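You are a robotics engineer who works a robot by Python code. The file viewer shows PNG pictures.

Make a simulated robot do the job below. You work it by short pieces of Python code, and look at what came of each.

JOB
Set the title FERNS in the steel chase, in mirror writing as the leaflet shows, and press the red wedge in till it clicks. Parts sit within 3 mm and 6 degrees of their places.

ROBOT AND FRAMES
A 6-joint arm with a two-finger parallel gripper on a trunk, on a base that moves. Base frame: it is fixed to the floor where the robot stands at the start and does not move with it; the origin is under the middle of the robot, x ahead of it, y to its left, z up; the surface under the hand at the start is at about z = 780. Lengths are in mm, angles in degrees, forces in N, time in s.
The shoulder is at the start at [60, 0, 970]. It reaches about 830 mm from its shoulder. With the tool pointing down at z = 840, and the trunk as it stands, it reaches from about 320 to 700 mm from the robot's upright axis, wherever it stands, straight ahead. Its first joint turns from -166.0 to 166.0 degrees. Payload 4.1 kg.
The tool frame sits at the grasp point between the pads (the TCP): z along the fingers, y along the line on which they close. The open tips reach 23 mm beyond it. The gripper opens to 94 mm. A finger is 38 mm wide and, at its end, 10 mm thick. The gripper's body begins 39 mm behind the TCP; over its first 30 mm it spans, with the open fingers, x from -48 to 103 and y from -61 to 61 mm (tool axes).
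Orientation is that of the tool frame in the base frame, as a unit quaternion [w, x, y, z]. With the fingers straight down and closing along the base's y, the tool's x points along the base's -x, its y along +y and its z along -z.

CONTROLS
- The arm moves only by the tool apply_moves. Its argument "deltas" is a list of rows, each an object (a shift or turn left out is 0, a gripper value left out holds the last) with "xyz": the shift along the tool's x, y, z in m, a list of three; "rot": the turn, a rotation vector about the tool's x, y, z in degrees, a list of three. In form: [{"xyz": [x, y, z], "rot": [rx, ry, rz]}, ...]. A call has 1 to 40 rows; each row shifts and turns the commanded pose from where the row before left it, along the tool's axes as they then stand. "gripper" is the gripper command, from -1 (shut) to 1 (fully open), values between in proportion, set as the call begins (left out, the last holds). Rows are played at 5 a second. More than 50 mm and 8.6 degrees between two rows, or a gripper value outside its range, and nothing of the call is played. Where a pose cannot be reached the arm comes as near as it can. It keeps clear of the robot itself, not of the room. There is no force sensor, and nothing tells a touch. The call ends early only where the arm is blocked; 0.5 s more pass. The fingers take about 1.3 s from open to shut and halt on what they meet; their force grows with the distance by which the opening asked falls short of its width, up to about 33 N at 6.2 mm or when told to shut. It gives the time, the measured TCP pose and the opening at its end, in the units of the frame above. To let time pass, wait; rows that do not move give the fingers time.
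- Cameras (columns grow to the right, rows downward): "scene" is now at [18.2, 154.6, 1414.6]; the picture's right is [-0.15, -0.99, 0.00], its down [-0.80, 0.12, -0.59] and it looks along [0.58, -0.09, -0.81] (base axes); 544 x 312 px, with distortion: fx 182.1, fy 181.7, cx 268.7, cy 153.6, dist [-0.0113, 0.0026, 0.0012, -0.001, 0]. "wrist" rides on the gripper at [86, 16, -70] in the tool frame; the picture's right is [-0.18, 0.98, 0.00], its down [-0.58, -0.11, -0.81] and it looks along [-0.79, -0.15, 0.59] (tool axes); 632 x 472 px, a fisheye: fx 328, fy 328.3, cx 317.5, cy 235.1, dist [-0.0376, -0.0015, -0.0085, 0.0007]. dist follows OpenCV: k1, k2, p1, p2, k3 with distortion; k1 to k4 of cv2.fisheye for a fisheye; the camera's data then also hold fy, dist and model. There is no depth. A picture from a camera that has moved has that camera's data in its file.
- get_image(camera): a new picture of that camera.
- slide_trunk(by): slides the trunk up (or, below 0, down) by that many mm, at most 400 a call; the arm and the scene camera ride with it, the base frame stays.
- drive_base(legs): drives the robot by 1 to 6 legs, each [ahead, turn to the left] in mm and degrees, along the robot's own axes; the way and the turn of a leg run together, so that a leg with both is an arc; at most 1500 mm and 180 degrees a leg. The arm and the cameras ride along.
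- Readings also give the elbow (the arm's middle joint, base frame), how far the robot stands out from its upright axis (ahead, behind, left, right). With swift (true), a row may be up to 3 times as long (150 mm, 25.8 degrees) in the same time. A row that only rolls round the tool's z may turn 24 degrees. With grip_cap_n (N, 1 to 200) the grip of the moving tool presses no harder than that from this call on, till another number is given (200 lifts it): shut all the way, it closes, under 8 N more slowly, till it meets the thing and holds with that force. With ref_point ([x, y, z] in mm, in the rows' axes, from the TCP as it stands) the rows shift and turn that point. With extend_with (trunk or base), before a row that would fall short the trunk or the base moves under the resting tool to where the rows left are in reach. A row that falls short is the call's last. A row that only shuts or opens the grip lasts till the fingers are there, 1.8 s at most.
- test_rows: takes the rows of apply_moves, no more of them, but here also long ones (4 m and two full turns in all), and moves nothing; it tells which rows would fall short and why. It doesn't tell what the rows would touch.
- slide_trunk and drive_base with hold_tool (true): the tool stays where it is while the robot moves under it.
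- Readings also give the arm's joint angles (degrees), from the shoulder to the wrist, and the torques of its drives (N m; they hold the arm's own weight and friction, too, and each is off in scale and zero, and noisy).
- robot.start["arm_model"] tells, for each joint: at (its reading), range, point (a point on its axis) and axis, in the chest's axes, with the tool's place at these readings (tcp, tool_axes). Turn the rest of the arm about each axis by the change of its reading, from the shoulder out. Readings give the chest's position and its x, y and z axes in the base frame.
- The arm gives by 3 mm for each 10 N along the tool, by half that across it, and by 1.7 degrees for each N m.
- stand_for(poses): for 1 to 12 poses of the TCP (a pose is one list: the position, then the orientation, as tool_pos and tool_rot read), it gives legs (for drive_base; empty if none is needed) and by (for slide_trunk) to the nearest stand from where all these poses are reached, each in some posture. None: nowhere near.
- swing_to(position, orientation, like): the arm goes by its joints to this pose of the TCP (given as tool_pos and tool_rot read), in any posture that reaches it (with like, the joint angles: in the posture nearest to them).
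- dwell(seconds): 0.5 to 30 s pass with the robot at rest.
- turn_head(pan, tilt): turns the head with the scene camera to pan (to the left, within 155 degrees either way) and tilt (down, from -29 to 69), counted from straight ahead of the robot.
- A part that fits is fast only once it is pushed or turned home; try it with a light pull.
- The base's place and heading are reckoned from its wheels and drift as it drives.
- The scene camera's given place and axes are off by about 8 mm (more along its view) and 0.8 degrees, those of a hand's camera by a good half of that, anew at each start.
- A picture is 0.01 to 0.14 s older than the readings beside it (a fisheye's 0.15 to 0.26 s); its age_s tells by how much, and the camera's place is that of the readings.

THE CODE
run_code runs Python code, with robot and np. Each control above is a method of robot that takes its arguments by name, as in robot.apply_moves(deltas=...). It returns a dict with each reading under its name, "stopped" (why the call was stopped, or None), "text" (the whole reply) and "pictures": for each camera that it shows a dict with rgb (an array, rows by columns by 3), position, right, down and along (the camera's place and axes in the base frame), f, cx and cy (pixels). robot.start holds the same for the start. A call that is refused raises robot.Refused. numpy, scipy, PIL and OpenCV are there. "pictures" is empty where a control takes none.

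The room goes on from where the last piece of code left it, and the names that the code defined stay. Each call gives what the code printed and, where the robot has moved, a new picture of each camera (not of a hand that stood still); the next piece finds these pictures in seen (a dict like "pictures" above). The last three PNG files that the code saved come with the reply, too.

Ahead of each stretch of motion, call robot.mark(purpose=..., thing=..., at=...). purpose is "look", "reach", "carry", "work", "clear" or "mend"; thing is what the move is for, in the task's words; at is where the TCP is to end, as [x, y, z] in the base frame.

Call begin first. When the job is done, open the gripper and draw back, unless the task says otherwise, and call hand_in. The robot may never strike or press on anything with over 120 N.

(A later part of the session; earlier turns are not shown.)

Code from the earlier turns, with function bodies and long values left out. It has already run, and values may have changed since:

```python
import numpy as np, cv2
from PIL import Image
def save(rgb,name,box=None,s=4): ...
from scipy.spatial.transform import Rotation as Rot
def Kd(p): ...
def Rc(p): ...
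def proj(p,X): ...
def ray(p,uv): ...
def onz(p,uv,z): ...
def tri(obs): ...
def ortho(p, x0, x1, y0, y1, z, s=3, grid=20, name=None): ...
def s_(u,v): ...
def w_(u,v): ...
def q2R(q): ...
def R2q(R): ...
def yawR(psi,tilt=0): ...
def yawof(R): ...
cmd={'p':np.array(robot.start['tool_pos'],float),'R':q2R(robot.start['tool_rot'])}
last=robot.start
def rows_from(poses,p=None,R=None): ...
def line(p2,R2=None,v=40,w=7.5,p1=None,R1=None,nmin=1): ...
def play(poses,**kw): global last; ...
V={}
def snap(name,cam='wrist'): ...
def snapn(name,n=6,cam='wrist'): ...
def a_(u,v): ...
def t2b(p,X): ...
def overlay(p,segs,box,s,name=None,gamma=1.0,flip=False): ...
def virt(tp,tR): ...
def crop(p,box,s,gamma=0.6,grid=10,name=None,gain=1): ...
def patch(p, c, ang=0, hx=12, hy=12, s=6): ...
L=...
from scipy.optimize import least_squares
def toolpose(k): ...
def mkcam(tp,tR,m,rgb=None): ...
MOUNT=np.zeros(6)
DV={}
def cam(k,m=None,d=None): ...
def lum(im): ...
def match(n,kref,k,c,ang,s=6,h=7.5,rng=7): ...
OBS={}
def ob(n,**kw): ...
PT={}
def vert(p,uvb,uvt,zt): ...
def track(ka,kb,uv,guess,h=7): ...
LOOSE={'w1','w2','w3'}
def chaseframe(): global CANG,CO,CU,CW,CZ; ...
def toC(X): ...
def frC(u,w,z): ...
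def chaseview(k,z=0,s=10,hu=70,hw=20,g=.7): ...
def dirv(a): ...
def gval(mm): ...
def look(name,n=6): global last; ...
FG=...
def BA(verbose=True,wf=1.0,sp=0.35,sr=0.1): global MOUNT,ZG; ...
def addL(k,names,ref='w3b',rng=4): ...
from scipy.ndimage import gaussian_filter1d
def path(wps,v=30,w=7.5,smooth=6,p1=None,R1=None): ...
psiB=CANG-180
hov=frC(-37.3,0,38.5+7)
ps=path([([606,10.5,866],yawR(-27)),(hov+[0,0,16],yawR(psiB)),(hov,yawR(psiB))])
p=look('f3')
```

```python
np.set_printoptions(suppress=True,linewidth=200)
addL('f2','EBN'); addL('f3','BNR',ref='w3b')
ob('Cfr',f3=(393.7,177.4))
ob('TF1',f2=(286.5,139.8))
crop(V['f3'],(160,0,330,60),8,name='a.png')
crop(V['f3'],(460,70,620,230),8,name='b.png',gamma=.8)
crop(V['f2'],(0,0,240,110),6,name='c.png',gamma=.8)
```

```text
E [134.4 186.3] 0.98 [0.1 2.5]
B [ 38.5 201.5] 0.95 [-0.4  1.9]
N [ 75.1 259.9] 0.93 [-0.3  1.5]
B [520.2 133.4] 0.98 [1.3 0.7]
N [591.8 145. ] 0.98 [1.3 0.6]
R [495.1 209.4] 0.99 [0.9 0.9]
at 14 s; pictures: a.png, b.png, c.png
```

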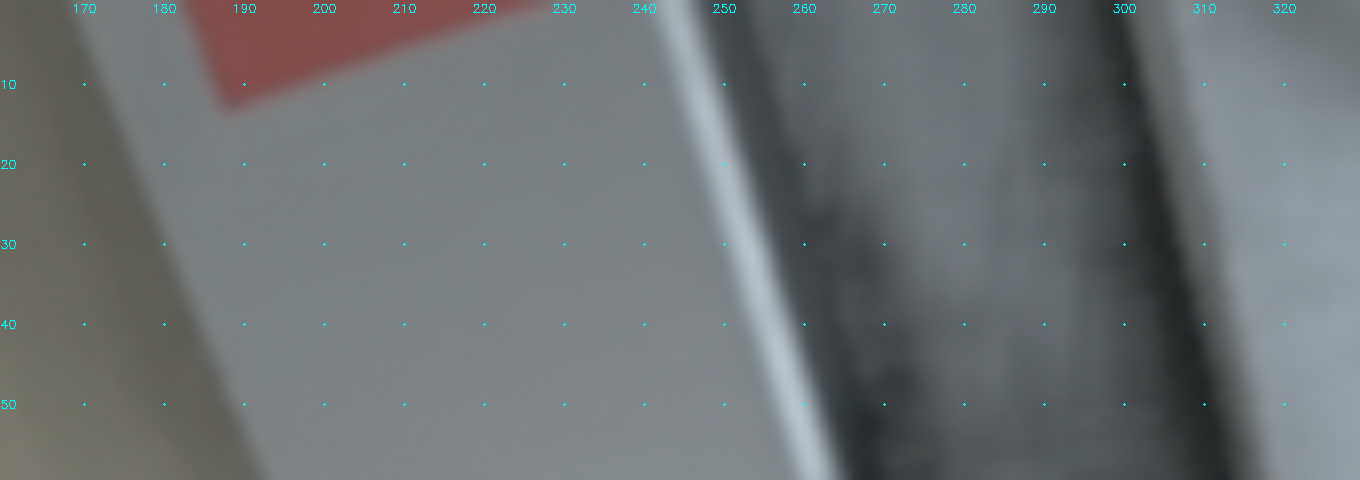

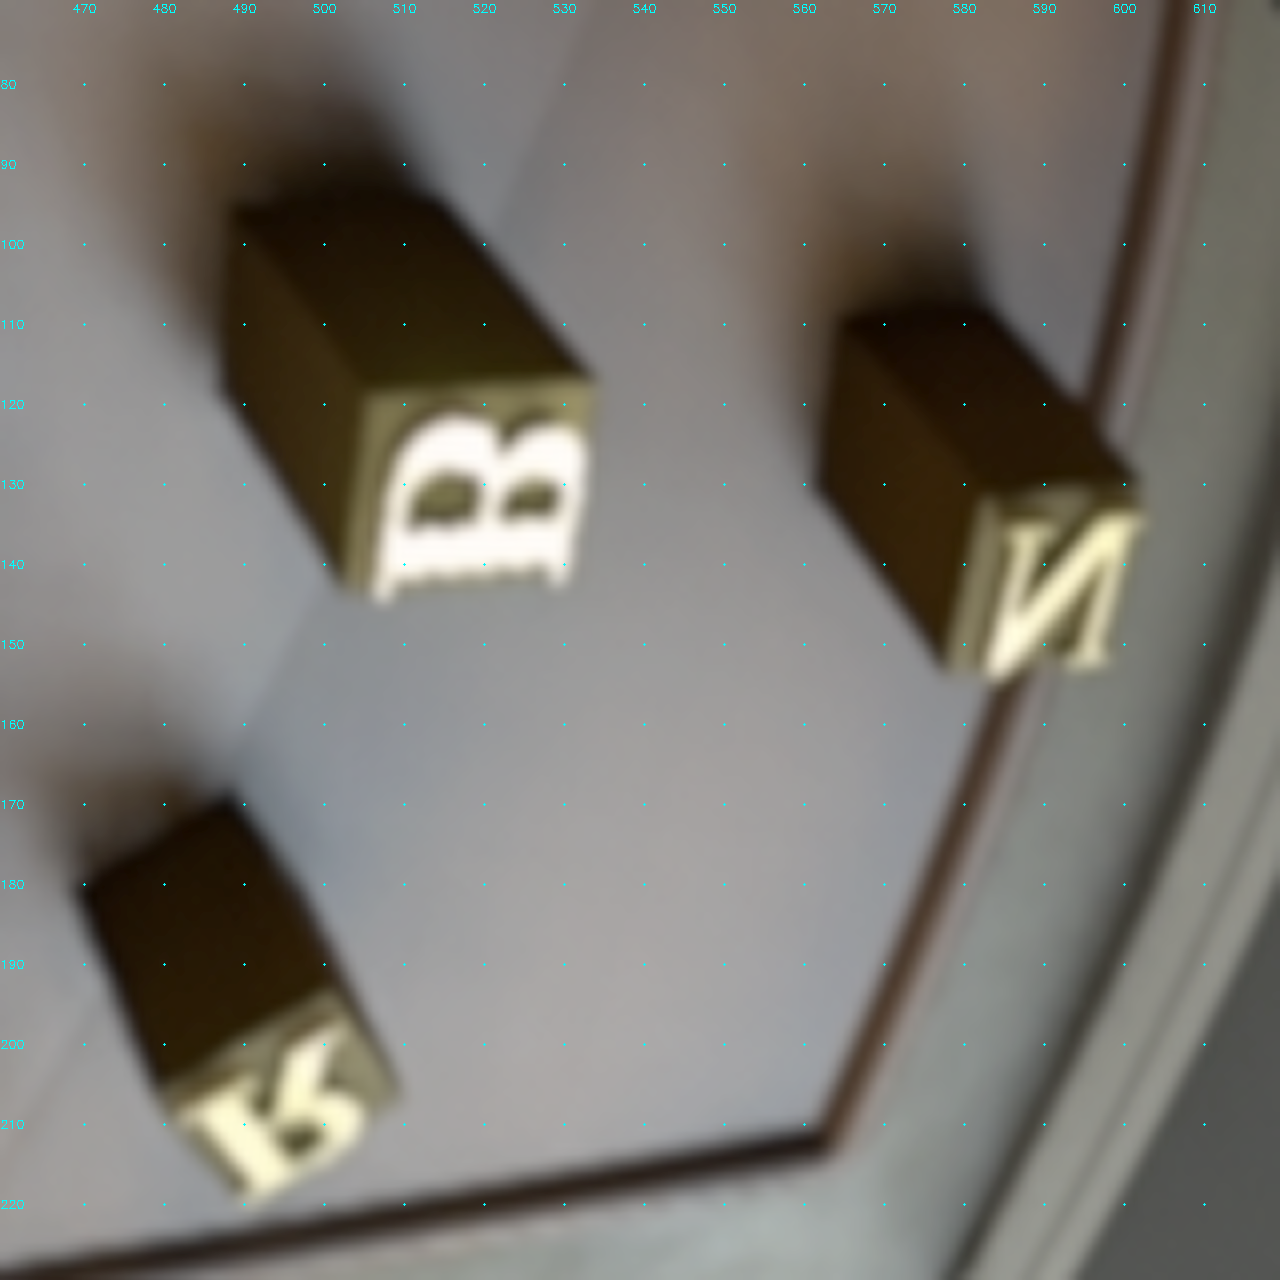

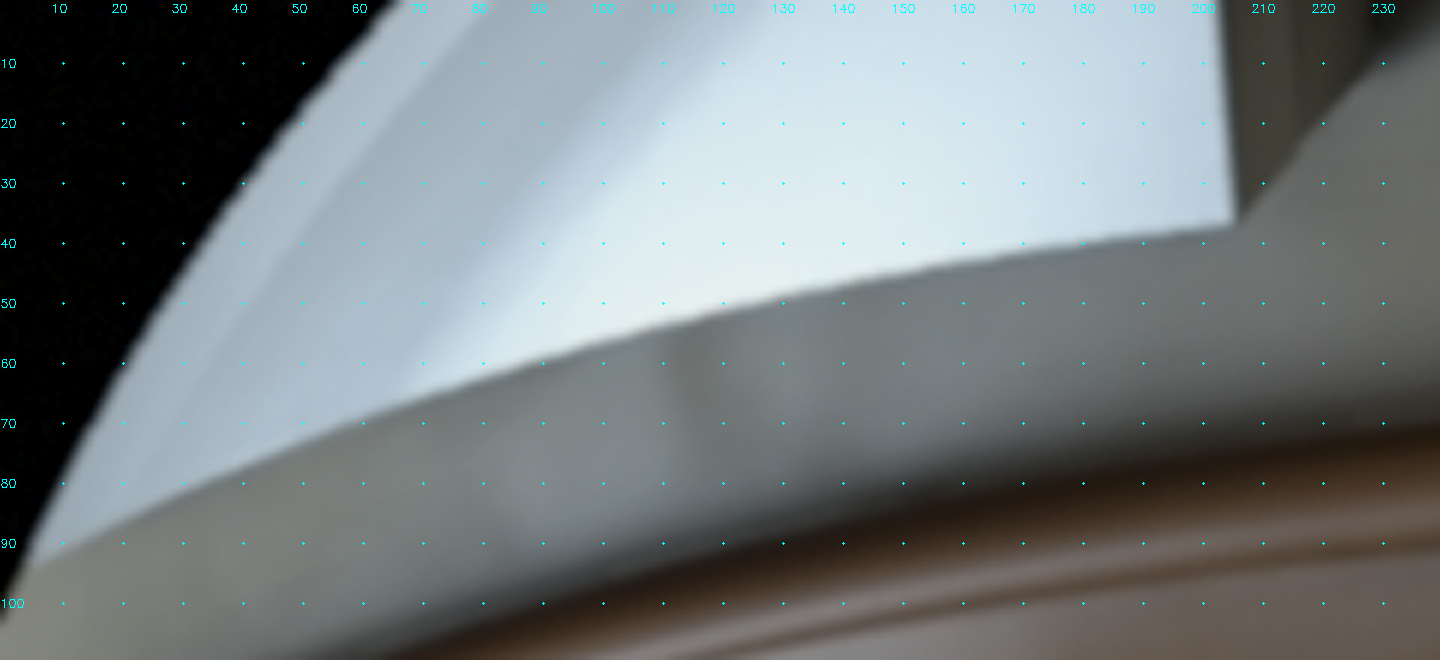

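```python
ob('Cr3',f3=(187.7,14.3)); ob('Cfl',f2=(205.5,37.2))
FG+= [(1,-1,0,16.3,(274.3,141.3)),(1,1,0,16.3,(324,132.7)),(1,-1,1,16.3,(258.7,273)),(1,1,1,16.3,(330.8,265.2))]
BA(); chaseframe()
for n in PT:
    if n[0]=='C': print(n,np.round(toC(PT[n]),1))
    else: print(n,np.round(PT[n],1))
c=cam('f3'); print('TCP in chase',np.round(toC(c['tp']),2),'yaw',yawof(c['tR']),'tool z',c['tR'].apply([0,0,1]))
def tcam(k):
    return mkcam(np.zeros(3),Rot.identity(),MOUNT,V[k]['rgb'])
ct=tcam('f3')
def on_y(p,uv,y):
    v=ray(p,uv)[0]; return p['position']+v*(y-p['position'][1])/v[1]
def on_x(p,uv,x):
    v=ray(p,uv)[0]; return p['position']+v*(x-p['position'][0])/v[0]
print('F bottom corner in tool',cam('f2')['tR'].inv().apply(PT['TF1']-cam('f2')['tp']), on_y(ct,(287,140.5),-8.15), onz(ct,(287,140.5),38.5))
Image.fromarray(np.vstack([chaseview('f3',hw=40)])).save('a.png')
print(toC(c['position']))
```

```text
f1 [ 0.42 -0.24  0.41 -0.05 -0.05  0.04] rms 0.20 {}
f2 [-0.39 -0.08 -0.61  0.01  0.01  0.06] rms 0.16 {}
f3 [ 0.04  0.21 -0.19  0.05 -0.    0.01] rms 0.14 {}
w0 [ 0.06 -0.03  0.    0.   -0.04 -0.07] rms 0.29 {}
w1 [-3.63 -0.11  2.35 -0.25 -0.15  0.13] rms 0.24 {}
w2 [-1.68 -2.24  1.87 -0.24 -0.03  0.06] rms 0.12 {}
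w3 [-4.25 -1.53  1.7  -0.05  0.19 -0.14] rms 0.07 {}
w3b [-0.08  0.15  0.25  0.01  0.07 -0.03] rms 0.30 {'UF2': [0.3, 1.0], 'UH1': [-0.3, -1.2]}
fing [[-0.1, -0.5], [0.0, -0.6], [-0.4, -0.9], [0.3, 0.9], [-0.1, -0.1], [-0.0, -0.6], [0.2, -0.0], [0.0, 0.1], [0.5, -0.1], [0.2, 0.5], [-0.7, 0.5], [-0.1, 0.2], [1.3, 0.3], [-0.4, -0.2], [0.2, 0.4]]
mount [-1.9   1.34  1.12 -0.49 -0.19 -0.02] sd [0.29 0.16 0.49 0.06 0.11 0.1 ] fing [ -0.88   0.84  -0.02 -28.71] z {'C': 806.48, 'L': 807.9, 'T': 784.16, 'U': 804.47} [0.66 0.63 1.   0.92]
chase [472.74   0.06 806.48] ang 48.93
Cfr [-64.9  35.1   0. ]
Cfl [64.9 35.2  0. ]
Cnl [ 64.9 -34.9   0. ]
Cnr [-65.1 -35.3   0. ]
CG1 [65.  -9.2 -0. ]
CG2 [65.1  9.1 -0. ]
Cr1 [ 31.8 -14.   -0. ]
Cr2 [ 43.8 -13.6   0. ]
Crc [ 37.7 -21.9   0. ]
LF [604.7  10.3 807.9]
LP [583.  -14.3 807.9]
LE [558.4 -40.4 807.9]
LH [640.1 -19.1 807.9]
LS [608.8 -82.  807.9]
LN [ 556.7 -138.   807.9]
LB [519.8 -95.9 807.9]
LR [ 482.  -137.   807.9]
Cr3 [ 31.6 -30.1  -0. ]
Cr4 [ 43.7 -29.9   0. ]
CG3 [-65.   -9.2   0. ]
CG4 [-65.1   9.2   0. ]
TF1 [595.4   6.3 784.2]
TF2 [602.7  20.8 784.2]
UF1 [595.7   6.  804.5]
UF2 [603.1  20.8 804.5]
TH1 [629.2 -21.4 784.2]
TH2 [639.8  -6.7 784.2]
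UH1 [630.1 -21.5 804.5]
UH2 [640.3  -7.  804.5]
TCP in chase [-36.34   0.    44.48] yaw -130.9443261174219 tool z [-0.00307797  0.00017445 -0.99999525]
F bottom corner in tool [ 7.18069267 -8.39548886 38.04441221] [ 6.80492344 -8.15       37.81456052] [[ 6.30827704 -8.31694305 38.5       ]]
[ 47.39045786  17.64335199 112.39857045]
at 14 s; pictures: a.png
```

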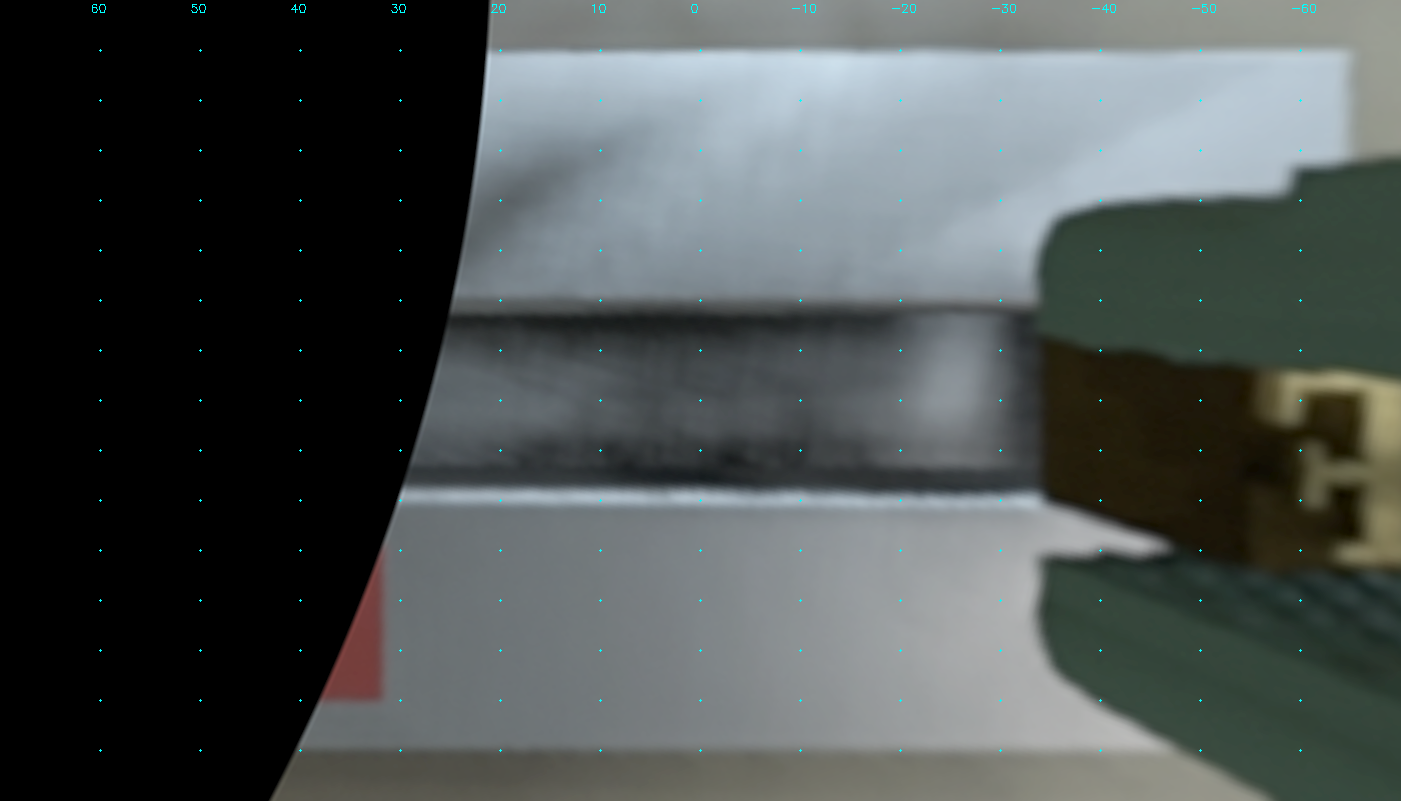

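```python
def err(): return np.array(last['tool_pos'])-cmd['p']
def inC(): print('TCP in chase (reading)',np.round(toC(last['tool_pos']),2),'cmd',np.round(toC(cmd['p']),2))
e=cam('f3')['tp']-cmd['p']; print(e)
ps=line(frC(-35.9,0,24.6)-e,yawR(CANG-180),v=7)
robot.mark(purpose='carry',thing='type F',at=ps[-1][0].tolist())
r=play(ps)
p=look('f4'); inC(); print(V['f3']['tq'],p['tq'])
a=crop(V['f3'],(250,110,370,230),6);b=crop(p,(250,110,370,230),6); Image.fromarray(np.hstack([a,b])).save('a.png')
Image.fromarray(chaseview('f4',hw=40)).save('b.png')
```

```text
[ 1.00145509  0.53541227 -0.78847539]
t 15.0 stopped None pos [448.9, -27.1, 832.6] err [0.7 0.4 0.7] yaw -131.0 rot err [0.1  0.05 0.1 ] open 16.3
rest [448.9, -27.1, 832.5] err [0.7 0.4 0.6] open 16.3
TCP in chase (reading) [-36.14  -0.14  26.02] cmd [-36.96  -0.4   25.39]
[0.08, -12.66, -0.08, -6.72, 0.02, -0.07, -0.04] [0.13, -11.59, -0.28, -5.88, 0.05, -0.18, -0.02]
at 16 s; pictures: scene, wrist, a.png, b.png
```

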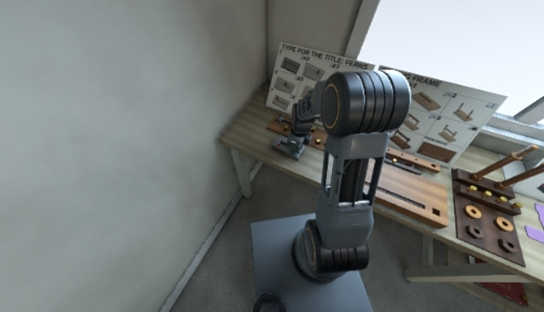

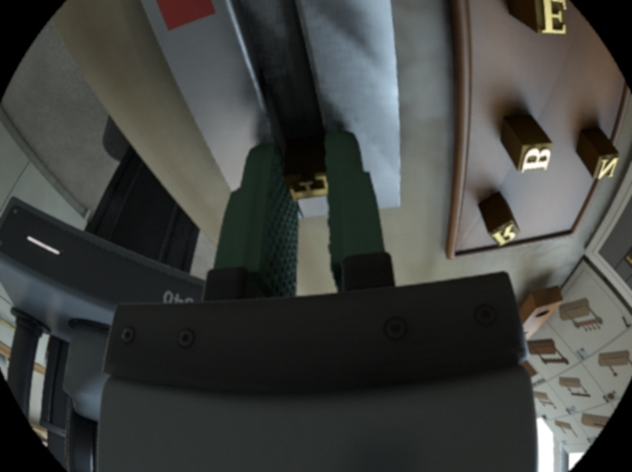

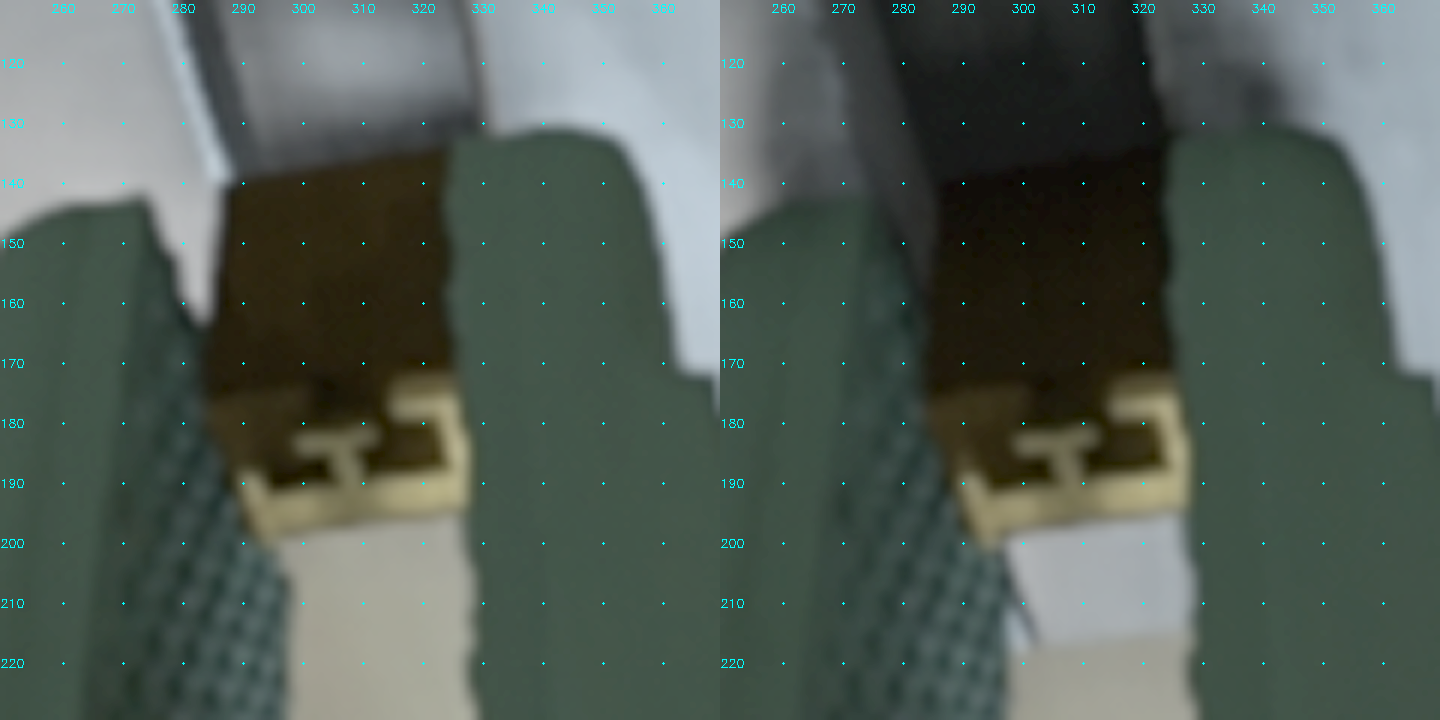

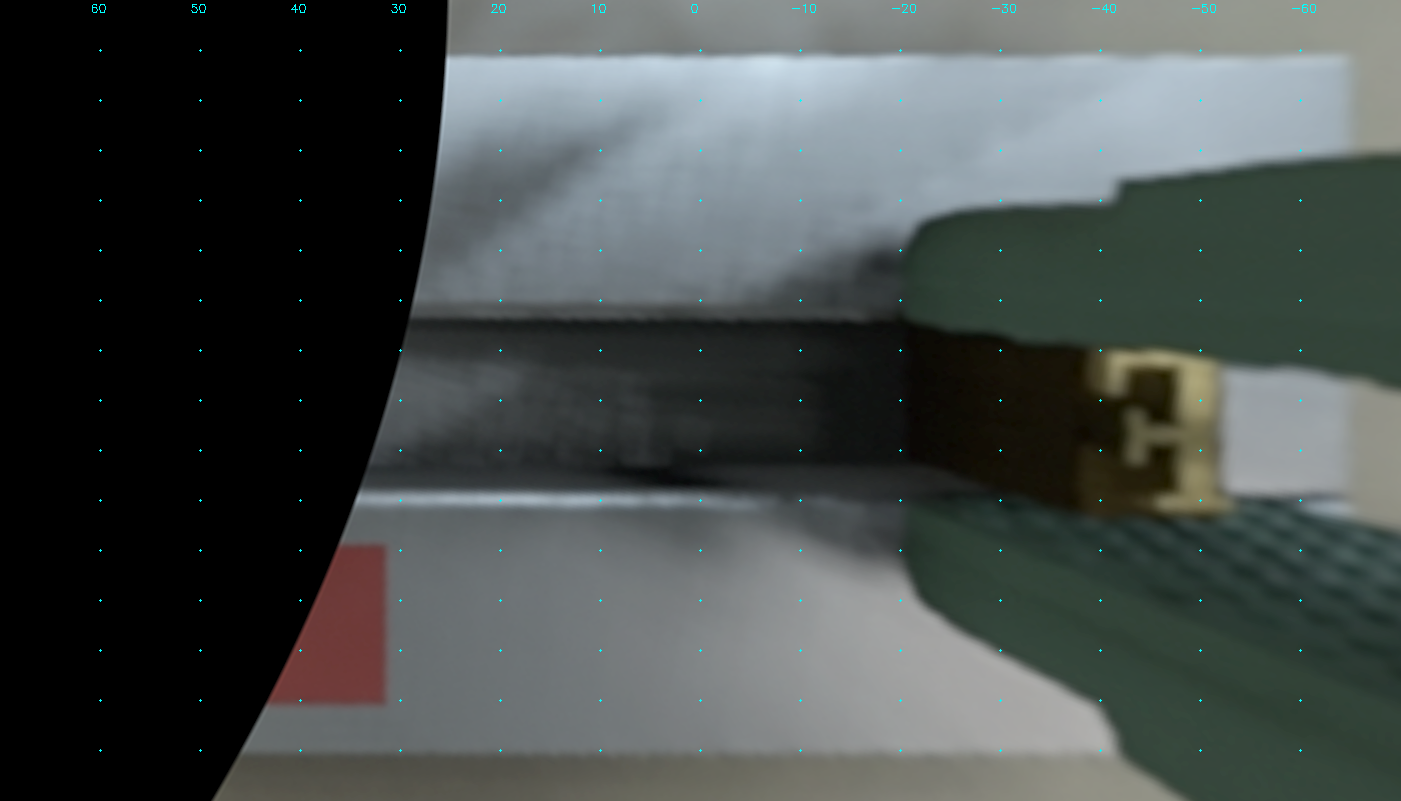

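```python
from scipy.ndimage import map_coordinates
def boxc(cx,cy,up,w,d,z0,z1):
    U=dirv(up);Lf=dirv(up+90); c=np.array([cx,cy,0.])
    b=[c+U*d/2*a+Lf*w/2*b_ for a,b_ in((1,1),(1,-1),(-1,-1),(-1,1))]
    return np.array([x+[0,0,z0] for x in b]),np.array([x+[0,0,z1] for x in b])
def prism_edges(B,T,cpos,top_far=False):
    n=len(B); cen=B.mean(0); vis=[]
    for i in range(n):
        j=(i+1)%n; e=B[j]-B[i]; nn=np.array([e[1],-e[0],0]); 
        if nn@(B[i]-cen)<0: nn=-nn
        v=cpos-B[i]; vis.append(nn@v/np.linalg.norm(nn)/np.linalg.norm(v))
    E=[]
    for i in range(n):
        j=(i+1)%n
        if vis[i]>0.12: E+=[('b',i),('t',i)]
        elif top_far or abs(vis[i])<0.0: E+=[('t',i)]
        if (vis[i]>0)!=(vis[i-1]>0): E.append(('v',i))
    return E
def seg(B,T,e):
    t,i=e; j=(i+1)%len(B)
    return {'b':(B[i],B[j]),'t':(T[i],T[j]),'v':(B[i],T[i])}[t]
def find_edge(img,uv,nrm,rng=2.5):
    ts=np.arange(-rng-1,rng+1.01,0.25); tg=np.array([-nrm[1],nrm[0]])
    prof=np.mean([np.stack([map_coordinates(img[...,c],[uv[1]+ts*nrm[1]+o*tg[1],uv[0]+ts*nrm[0]+o*tg[0]],order=1) for c in range(3)],1) for o in(-1,0,1)],0)
    g=np.linalg.norm(gaussian_filter1d(prof,2.5,axis=0,order=1,mode='nearest'),axis=1)*4
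    i=4+np.argmax(g[4:-4])
    if not(g[i]>=g[i-1] and g[i]>=g[i+1]): return None
    d=.5*(g[i-1]-g[i+1])/(g[i-1]-2*g[i]+g[i+1]-1e-9)
    return ts[i]+d*.25,g[i]
def fmask(k):
    im=cv2.GaussianBlur(V[k]['rgb'],(0,0),1).astype(float)
    m=((im[...,1]>im[...,0]*1.16+1)&(im[...,1]>im[...,2]*1.0)).astype(np.uint8)
    m=cv2.morphologyEx(m,cv2.MORPH_OPEN,np.ones((5,5)))
    return cv2.dilate(m,np.ones((7,7)))>0
def fit_prism(model,x0,sig,ks,top_far=False,skip=(),rngs=(3,2,1.5),cams=None):
    x=np.array(x0,float); x0=x.copy(); sig=np.array(sig,float)
    C={k:cam(k) for k in ks} if cams is None else cams; M={k:fmask(k) for k in ks}; I={k:V[k]['rgb'].astype(np.float32) for k in ks}
    for rng in rngs:
        ms=[]; B,T=model(x)
        for k in ks:
            for e in prism_edges(B,T,C[k]['position'],top_far):
                if (k,e) in skip or e in skip or e[0] in skip: continue
                a,b=seg(B,T,e); ua,ub=proj(C[k],a),proj(C[k],b); ln=np.linalg.norm(ub-ua)
                if ln<6: continue
                nr=np.array([-(ub-ua)[1],(ub-ua)[0]])/ln
                for t in np.linspace(2.5/ln,1-2.5/ln,max(2,int(ln/3))):
                    uv=proj(C[k],a+(b-a)*t)
                    if not(4<uv[0]<627 and 4<uv[1]<467) or M[k][int(uv[1]),int(uv[0])]: continue
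                    f=find_edge(I[k],uv,nr,rng)
                    if f and f[1]>2.5: ms.append((k,e,t,uv+nr*f[0],nr,min(1,f[1]/8)))
        def res(x):
            B,T=model(x); r=[]
            for k in ks:
                mm=[m for m in ms if m[0]==k]
                if not mm: continue
                X=np.array([seg(B,T,m[1])[0]*(1-m[2])+seg(B,T,m[1])[1]*m[2] for m in mm])
                r.append(((proj(C[k],X)-np.array([m[3] for m in mm]))*np.array([m[4] for m in mm])).sum(1)*np.array([m[5] for m in mm])/0.7)
            return np.concatenate(r+[(x-x0)/sig])
        s=least_squares(res,x,loss='soft_l1'); x=s.x
    sd=np.sqrt(np.diag(np.linalg.pinv(s.jac.T@s.jac)))
    print('fit',np.round(x,2),'sd',np.round(sd,2),'n',len(ms),'rms %.2f'%(0.7*np.sqrt(np.mean(s.fun**2))))
    return x
def show_prism(B,T,ks,size=360,gamma=.6,cams=None):
    ims=[]
    for k in ks:
        c=cam(k) if cams is None else cams[k]; uv=proj(c,np.vstack([B,T])); m=(uv.min(0)+uv.max(0))/2; h=int(np.ptp(uv,axis=0).max()/2+7)
        x0=int(np.clip(m[0]-h,0,632-2*h));y0=int(np.clip(m[1]-h,0,472-2*h))
        sg=[(seg(B,T,e),(0,255,255)) for e in prism_edges(B,T,c['position'],True)]
        s=max(2,int(size/(2*h))+1)
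        ims.append(cv2.resize(overlay(c,sg,(x0,y0,x0+2*h,y0+2*h),s,gamma=gamma),(size,size),interpolation=cv2.INTER_AREA))
    return np.hstack(ims)
addL('f4','BNRE'); ob('Cfr',f4=track('f3','f4',OBS['Cfr']['f3'],proj(cam('f4'),PT['Cfr'])-OBS['Cfr']['f3'],h=4)); BA(False); chaseframe()
BX={}
bm=lambda x:boxc(*x)
ims=[]
for n,up,w,ks in[('E',-122,14.5,['w3b','f1','f2','w2']),('R',-90,16,['w2','f3','f4','w3b']),('N',60,17,['w3b','f1','f3','f4']),('S',-110,13,['w3b','f1','w2','f2'])]:
    x=[*PT['L'+n][:2],up,w,16.3,784.2,805]
    BX[n]=fit_prism(bm,x,[2,2,5,2,.5,.7,1],ks); ims.append(show_prism(*bm(BX[n]),ks,300))
Image.fromarray(np.vstack(ims)).save('a.png')
```

```text
B [536.6 160. ] 0.97 [-1.2  0.4]
N [607.4 168.9] 0.97 [-0.6  0.2]
R [504.6 235.1] 0.95 [-1.1  0.3]
E [552.1  15.8] 0.86 [-1.4  0.9]
mount [-1.71  1.39  1.05 -0.48 -0.22 -0.02] sd [0.27 0.16 0.48 0.06 0.1  0.1 ] fing [ -0.82   0.87  -0.02 -28.76] z {'C': 806.2, 'L': 807.9, 'T': 784.06, 'U': 804.43} [0.64 0.61 0.99 0.91]
chase [472.63   0.13 806.2 ] ang 48.92
fit [ 558.99  -40.25 -121.86   13.71   16.13  785.23  806.2 ] sd [0.07 0.15 0.54 0.15 0.13 0.21 0.16] n 176 rms 0.36
fit [ 482.22 -137.47  -92.3    15.65   16.4   784.57  805.63] sd [0.07 0.24 0.87 0.23 0.41 0.23 0.19] n 124 rms 0.37
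fit [ 556.97 -137.1    58.21   16.72   16.25  784.58  805.76] sd [0.12 0.48 0.95 0.2  0.19 0.37 0.32] n 164 rms 0.29
fit [ 609.45  -83.54 -106.25   12.59   15.67  784.67  805.53] sd [0.19 0.28 1.5  0.36 0.28 0.32 0.24] n 111 rms 0.66
at 16 s; pictures: a.png
```

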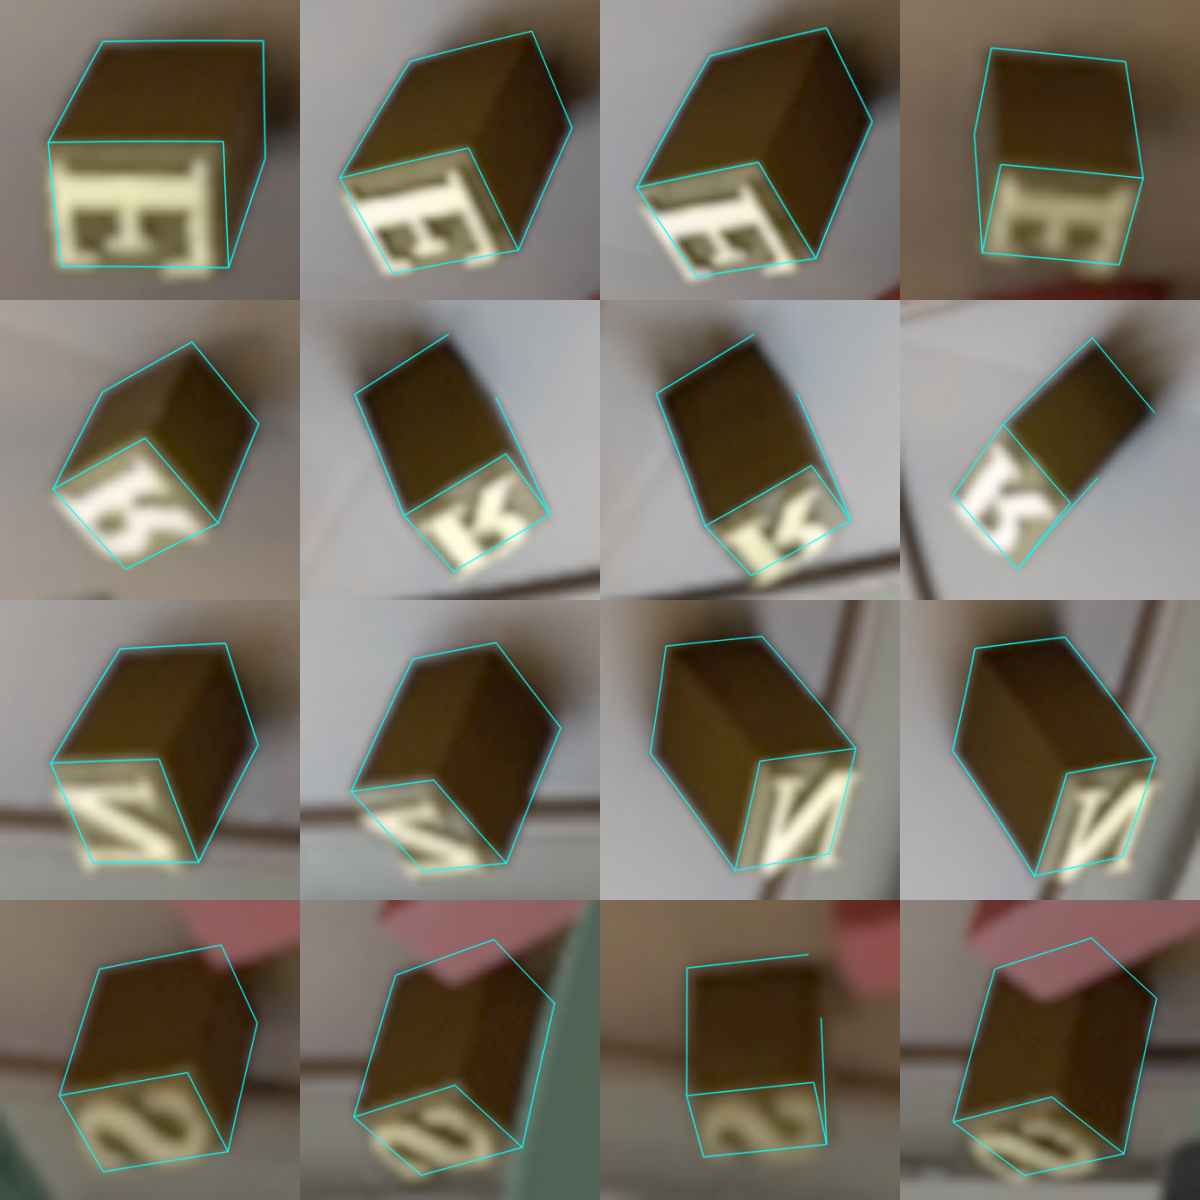

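```python
def wedge(x):
    ox,oy,a,Lw,t1,Ls,t2,z0,z1=x; A=dirv(a);N=dirv(a+90); o=np.array([ox,oy,0.])
    b=[o,o+A*Lw,o+A*Lw+N*t2,o+A*Ls+N*t1,o+N*t1]
    return np.array([q+[0,0,z0] for q in b]),np.array([q+[0,0,z1] for q in b])
c3=cam('w3b'); tp_=onz(c3,[(230.5,163.5),(269.5,150.5),(265,140.8),(244.5,141.3),(222.8,149)],800.8); print(np.round(tp_,1))
d=tp_[1]-tp_[0]
WX=fit_prism(wedge,[*tp_[0][:2],np.degrees(np.arctan2(d[1],d[0])),np.linalg.norm(d),11.5,15.5,7,784.5,800.8],[2,2,5,2,2,2,2,1,1],['w3b','f1','f2','w2','w3'],top_far=True)
print(np.round(wedge(WX)[1],1))
Image.fromarray(show_prism(*wedge(WX),['w3b','f1','f2','w2'],390)).save('a.png')
```

```text
[[598.5 -66.1 800.8]
 [601.5 -38.9 800.8]
 [593.9 -37.4 800.8]
 [588.3 -48.2 800.8]
 [586.5 -63.2 800.8]]
fit [598.05 -64.84  84.2   26.39  11.46  15.78   7.31 785.19 801.4 ] sd [0.17 0.2  0.46 0.16 0.11 0.48 0.23 0.23 0.19] n 278 rms 0.41
[[598.1 -64.8 801.4]
 [600.7 -38.6 801.4]
 [593.4 -37.8 801.4]
 [588.2 -48.  801.4]
 [586.7 -63.7 801.4]]
at 16 s; pictures: a.png
```

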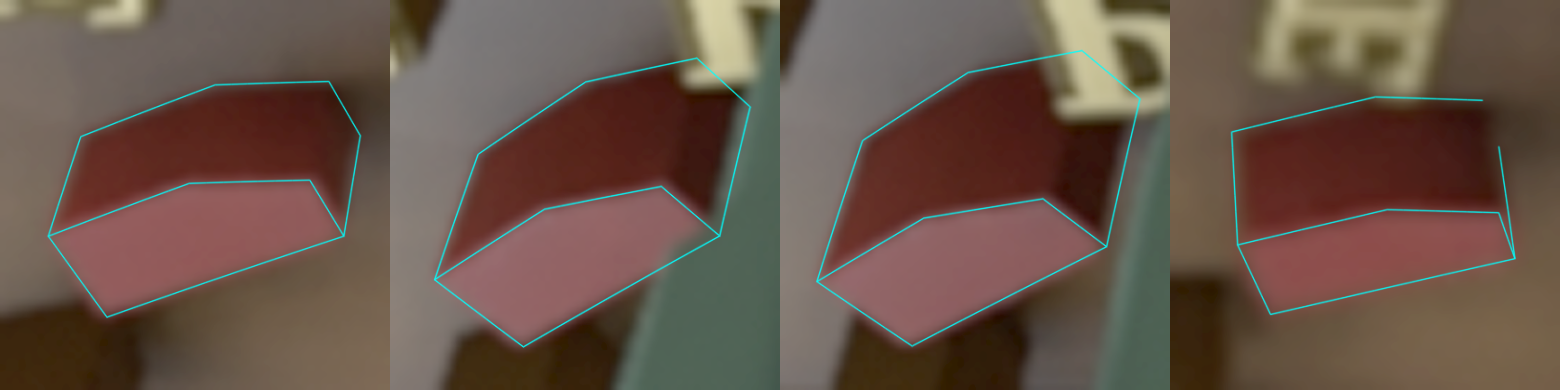

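```python
def pose_for(toolpt,worldpt,R): return np.array(worldpt,float)-R.apply(toolpt)
robot.mark(purpose='carry',thing='type F',at=(cmd['p']-CU*1.0).tolist())
r=play([(cmd['p']-CU*1.0,cmd['R'])]); inC()
robot.mark(purpose='clear',thing='type F',at=(cmd['p']+[0,0,25]).tolist())
r=play([(cmd['p'],cmd['R'])],gripper=gval(24))
psiE=BX['E'][2]+90; RE=yawR(psiE,-10)
cornE=np.array([*BX['E'][:2],798.3])-dirv(psiE)*4.2
gE=pose_for([18.5,0,23],cornE,RE); print(gE)
robot.mark(purpose='reach',thing='type E',at=gE.tolist())
ps=path([(cmd['p']+[0,0,28],cmd['R']),(gE+[0,0,34],RE),(gE+[0,0,20],RE)],smooth=5)
print(robot.test_rows(deltas=rows_from(ps))['text'])
r=play(ps)
p=look('e1')
crop(p,(200,100,420,310),6,name='a.png')
```

```text
t 15.9 stopped None pos [448.9, -27.2, 832.5] err [1.4 1.1 0.6] yaw -130.9 rot err [0.1  0.05 0.2 ] open 16.3
TCP in chase (reading) [-36.19   0.07  26.3 ] cmd [-37.94  -0.26  25.67]
t 16.7 stopped None pos [448.4, -29.4, 831.8] err [ 0.9 -1.1 -0.1] yaw -131.0 rot err [0.21 0.09 0.1 ] open 24.3
[567.50983011 -45.54059674 824.16306961]
every row is in reach
t 20.5 stopped None pos [569.2, -45.5, 843.5] err [ 1.7  0.  -0.7] yaw -31.9 rot err [-0.09  0.12 -0.08] open 24.3
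rest [569.1, -45.4, 843.8] err [ 1.6  0.1 -0.4] open 24.3
at 21 s; pictures: scene, wrist, a.png
```

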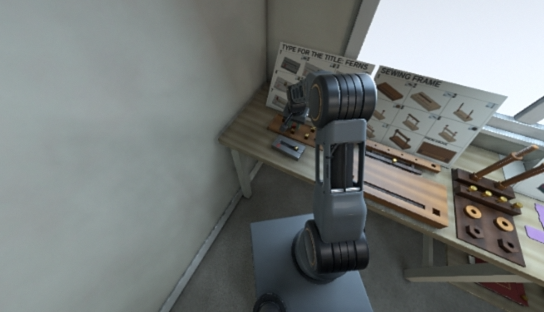

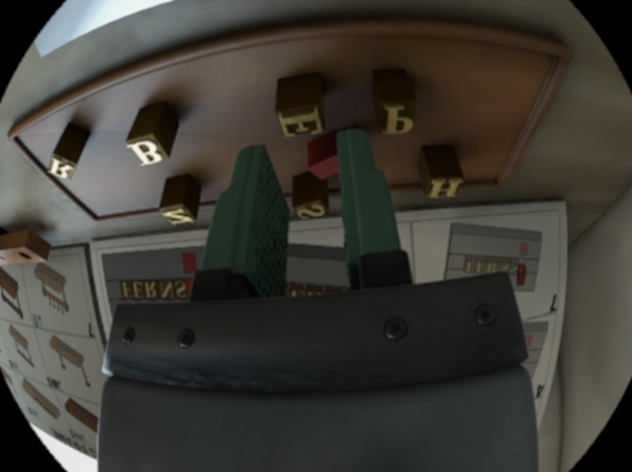

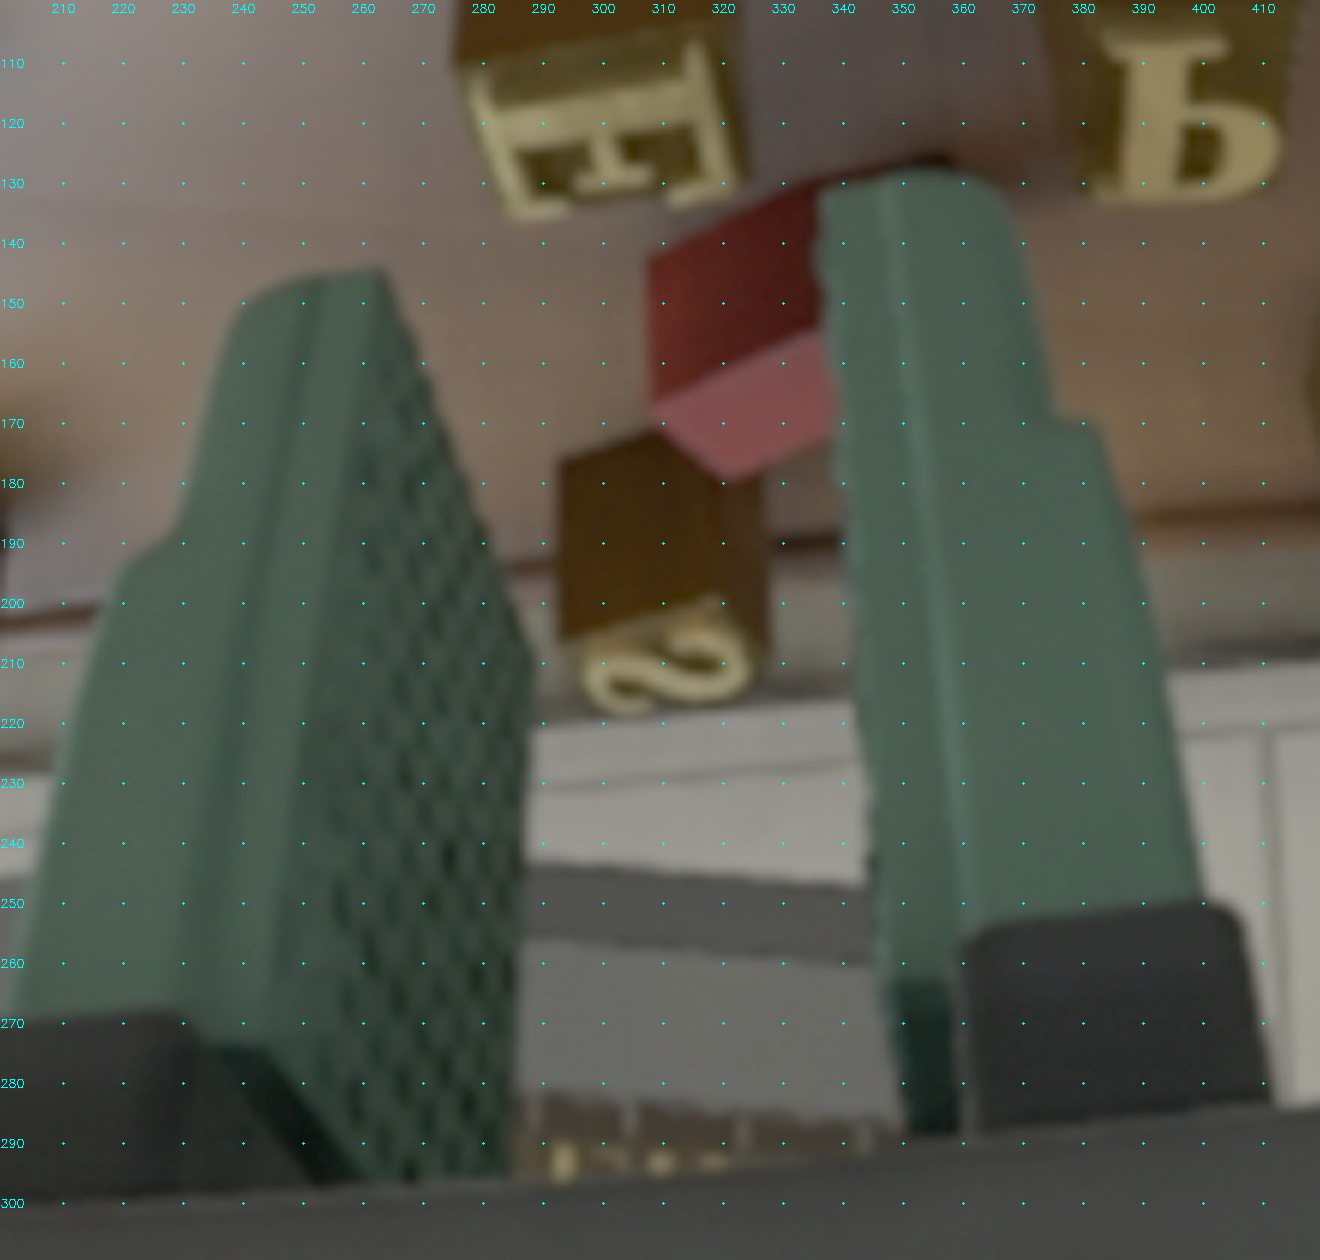

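```python
p=look('e1',12)
im=crop(p,(440,210,575,320),10,gamma=.9,grid=0); Image.fromarray(np.ascontiguousarray(im[::-1,::-1])).save('a.png')
addL('e1','EPHBNRS'); BA(False); chaseframe()
BX['E']=fit_prism(bm,BX['E'],[2,2,5,2,.5,.7,1],['w3b','f1','f2','e1'])
Image.fromarray(show_prism(*bm(BX['E']),['w3b','f1','f2','e1'])).save('b.png')
print(DV['e1'],cam('e1')['tp']-cmd['p'])
rowsim=[np.hstack([patch(cam(k),PT['LS'],-106,11,11,14) for k in ['w3b','f1','f2','e1']])]
im=np.vstack(rowsim); Image.fromarray((255*(im/255.)**.7).astype(np.uint8)).save('c.png')
```

```text
rest [569.1, -45.4, 843.9] err [ 1.6  0.1 -0.3] open 24.3
E [299.8 121.9] 0.92 [0.7 0.8]
P [395.3 123. ] 0.92 [1.1 1.2]
H [443. 189.] 0.96 [0.5 0.8]
B [145.5 152.7] 0.98 [0. 1.]
N [175.8 216.6] 0.96 [-0.3  0.7]
R [ 60.  168.8] 0.97 [-0.2  0.9]
S [311.2 210.8] 0.9 [0.2 0.5]
mount [-1.64  1.36  1.06 -0.48 -0.26 -0.04] sd [0.25 0.15 0.46 0.06 0.09 0.09] fing [ -0.8    0.87  -0.03 -28.76] z {'C': 806.46, 'L': 808.17, 'T': 784.38, 'U': 804.72} [0.61 0.57 0.96 0.89]
chase [472.7    0.19 806.46] ang 48.94
fit [ 559.06  -40.52 -121.71   13.73   16.24  785.17  806.14] sd [0.07 0.12 0.45 0.15 0.1  0.18 0.14] n 191 rms 0.27
[-0.08862922 -0.09496713 -0.35398265  0.00430764 -0.02460411  0.02854294] [ 0.81747455 -0.4738719  -0.25141536]
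at 22 s; pictures: scene, wrist, a.png, b.png, c.png
```

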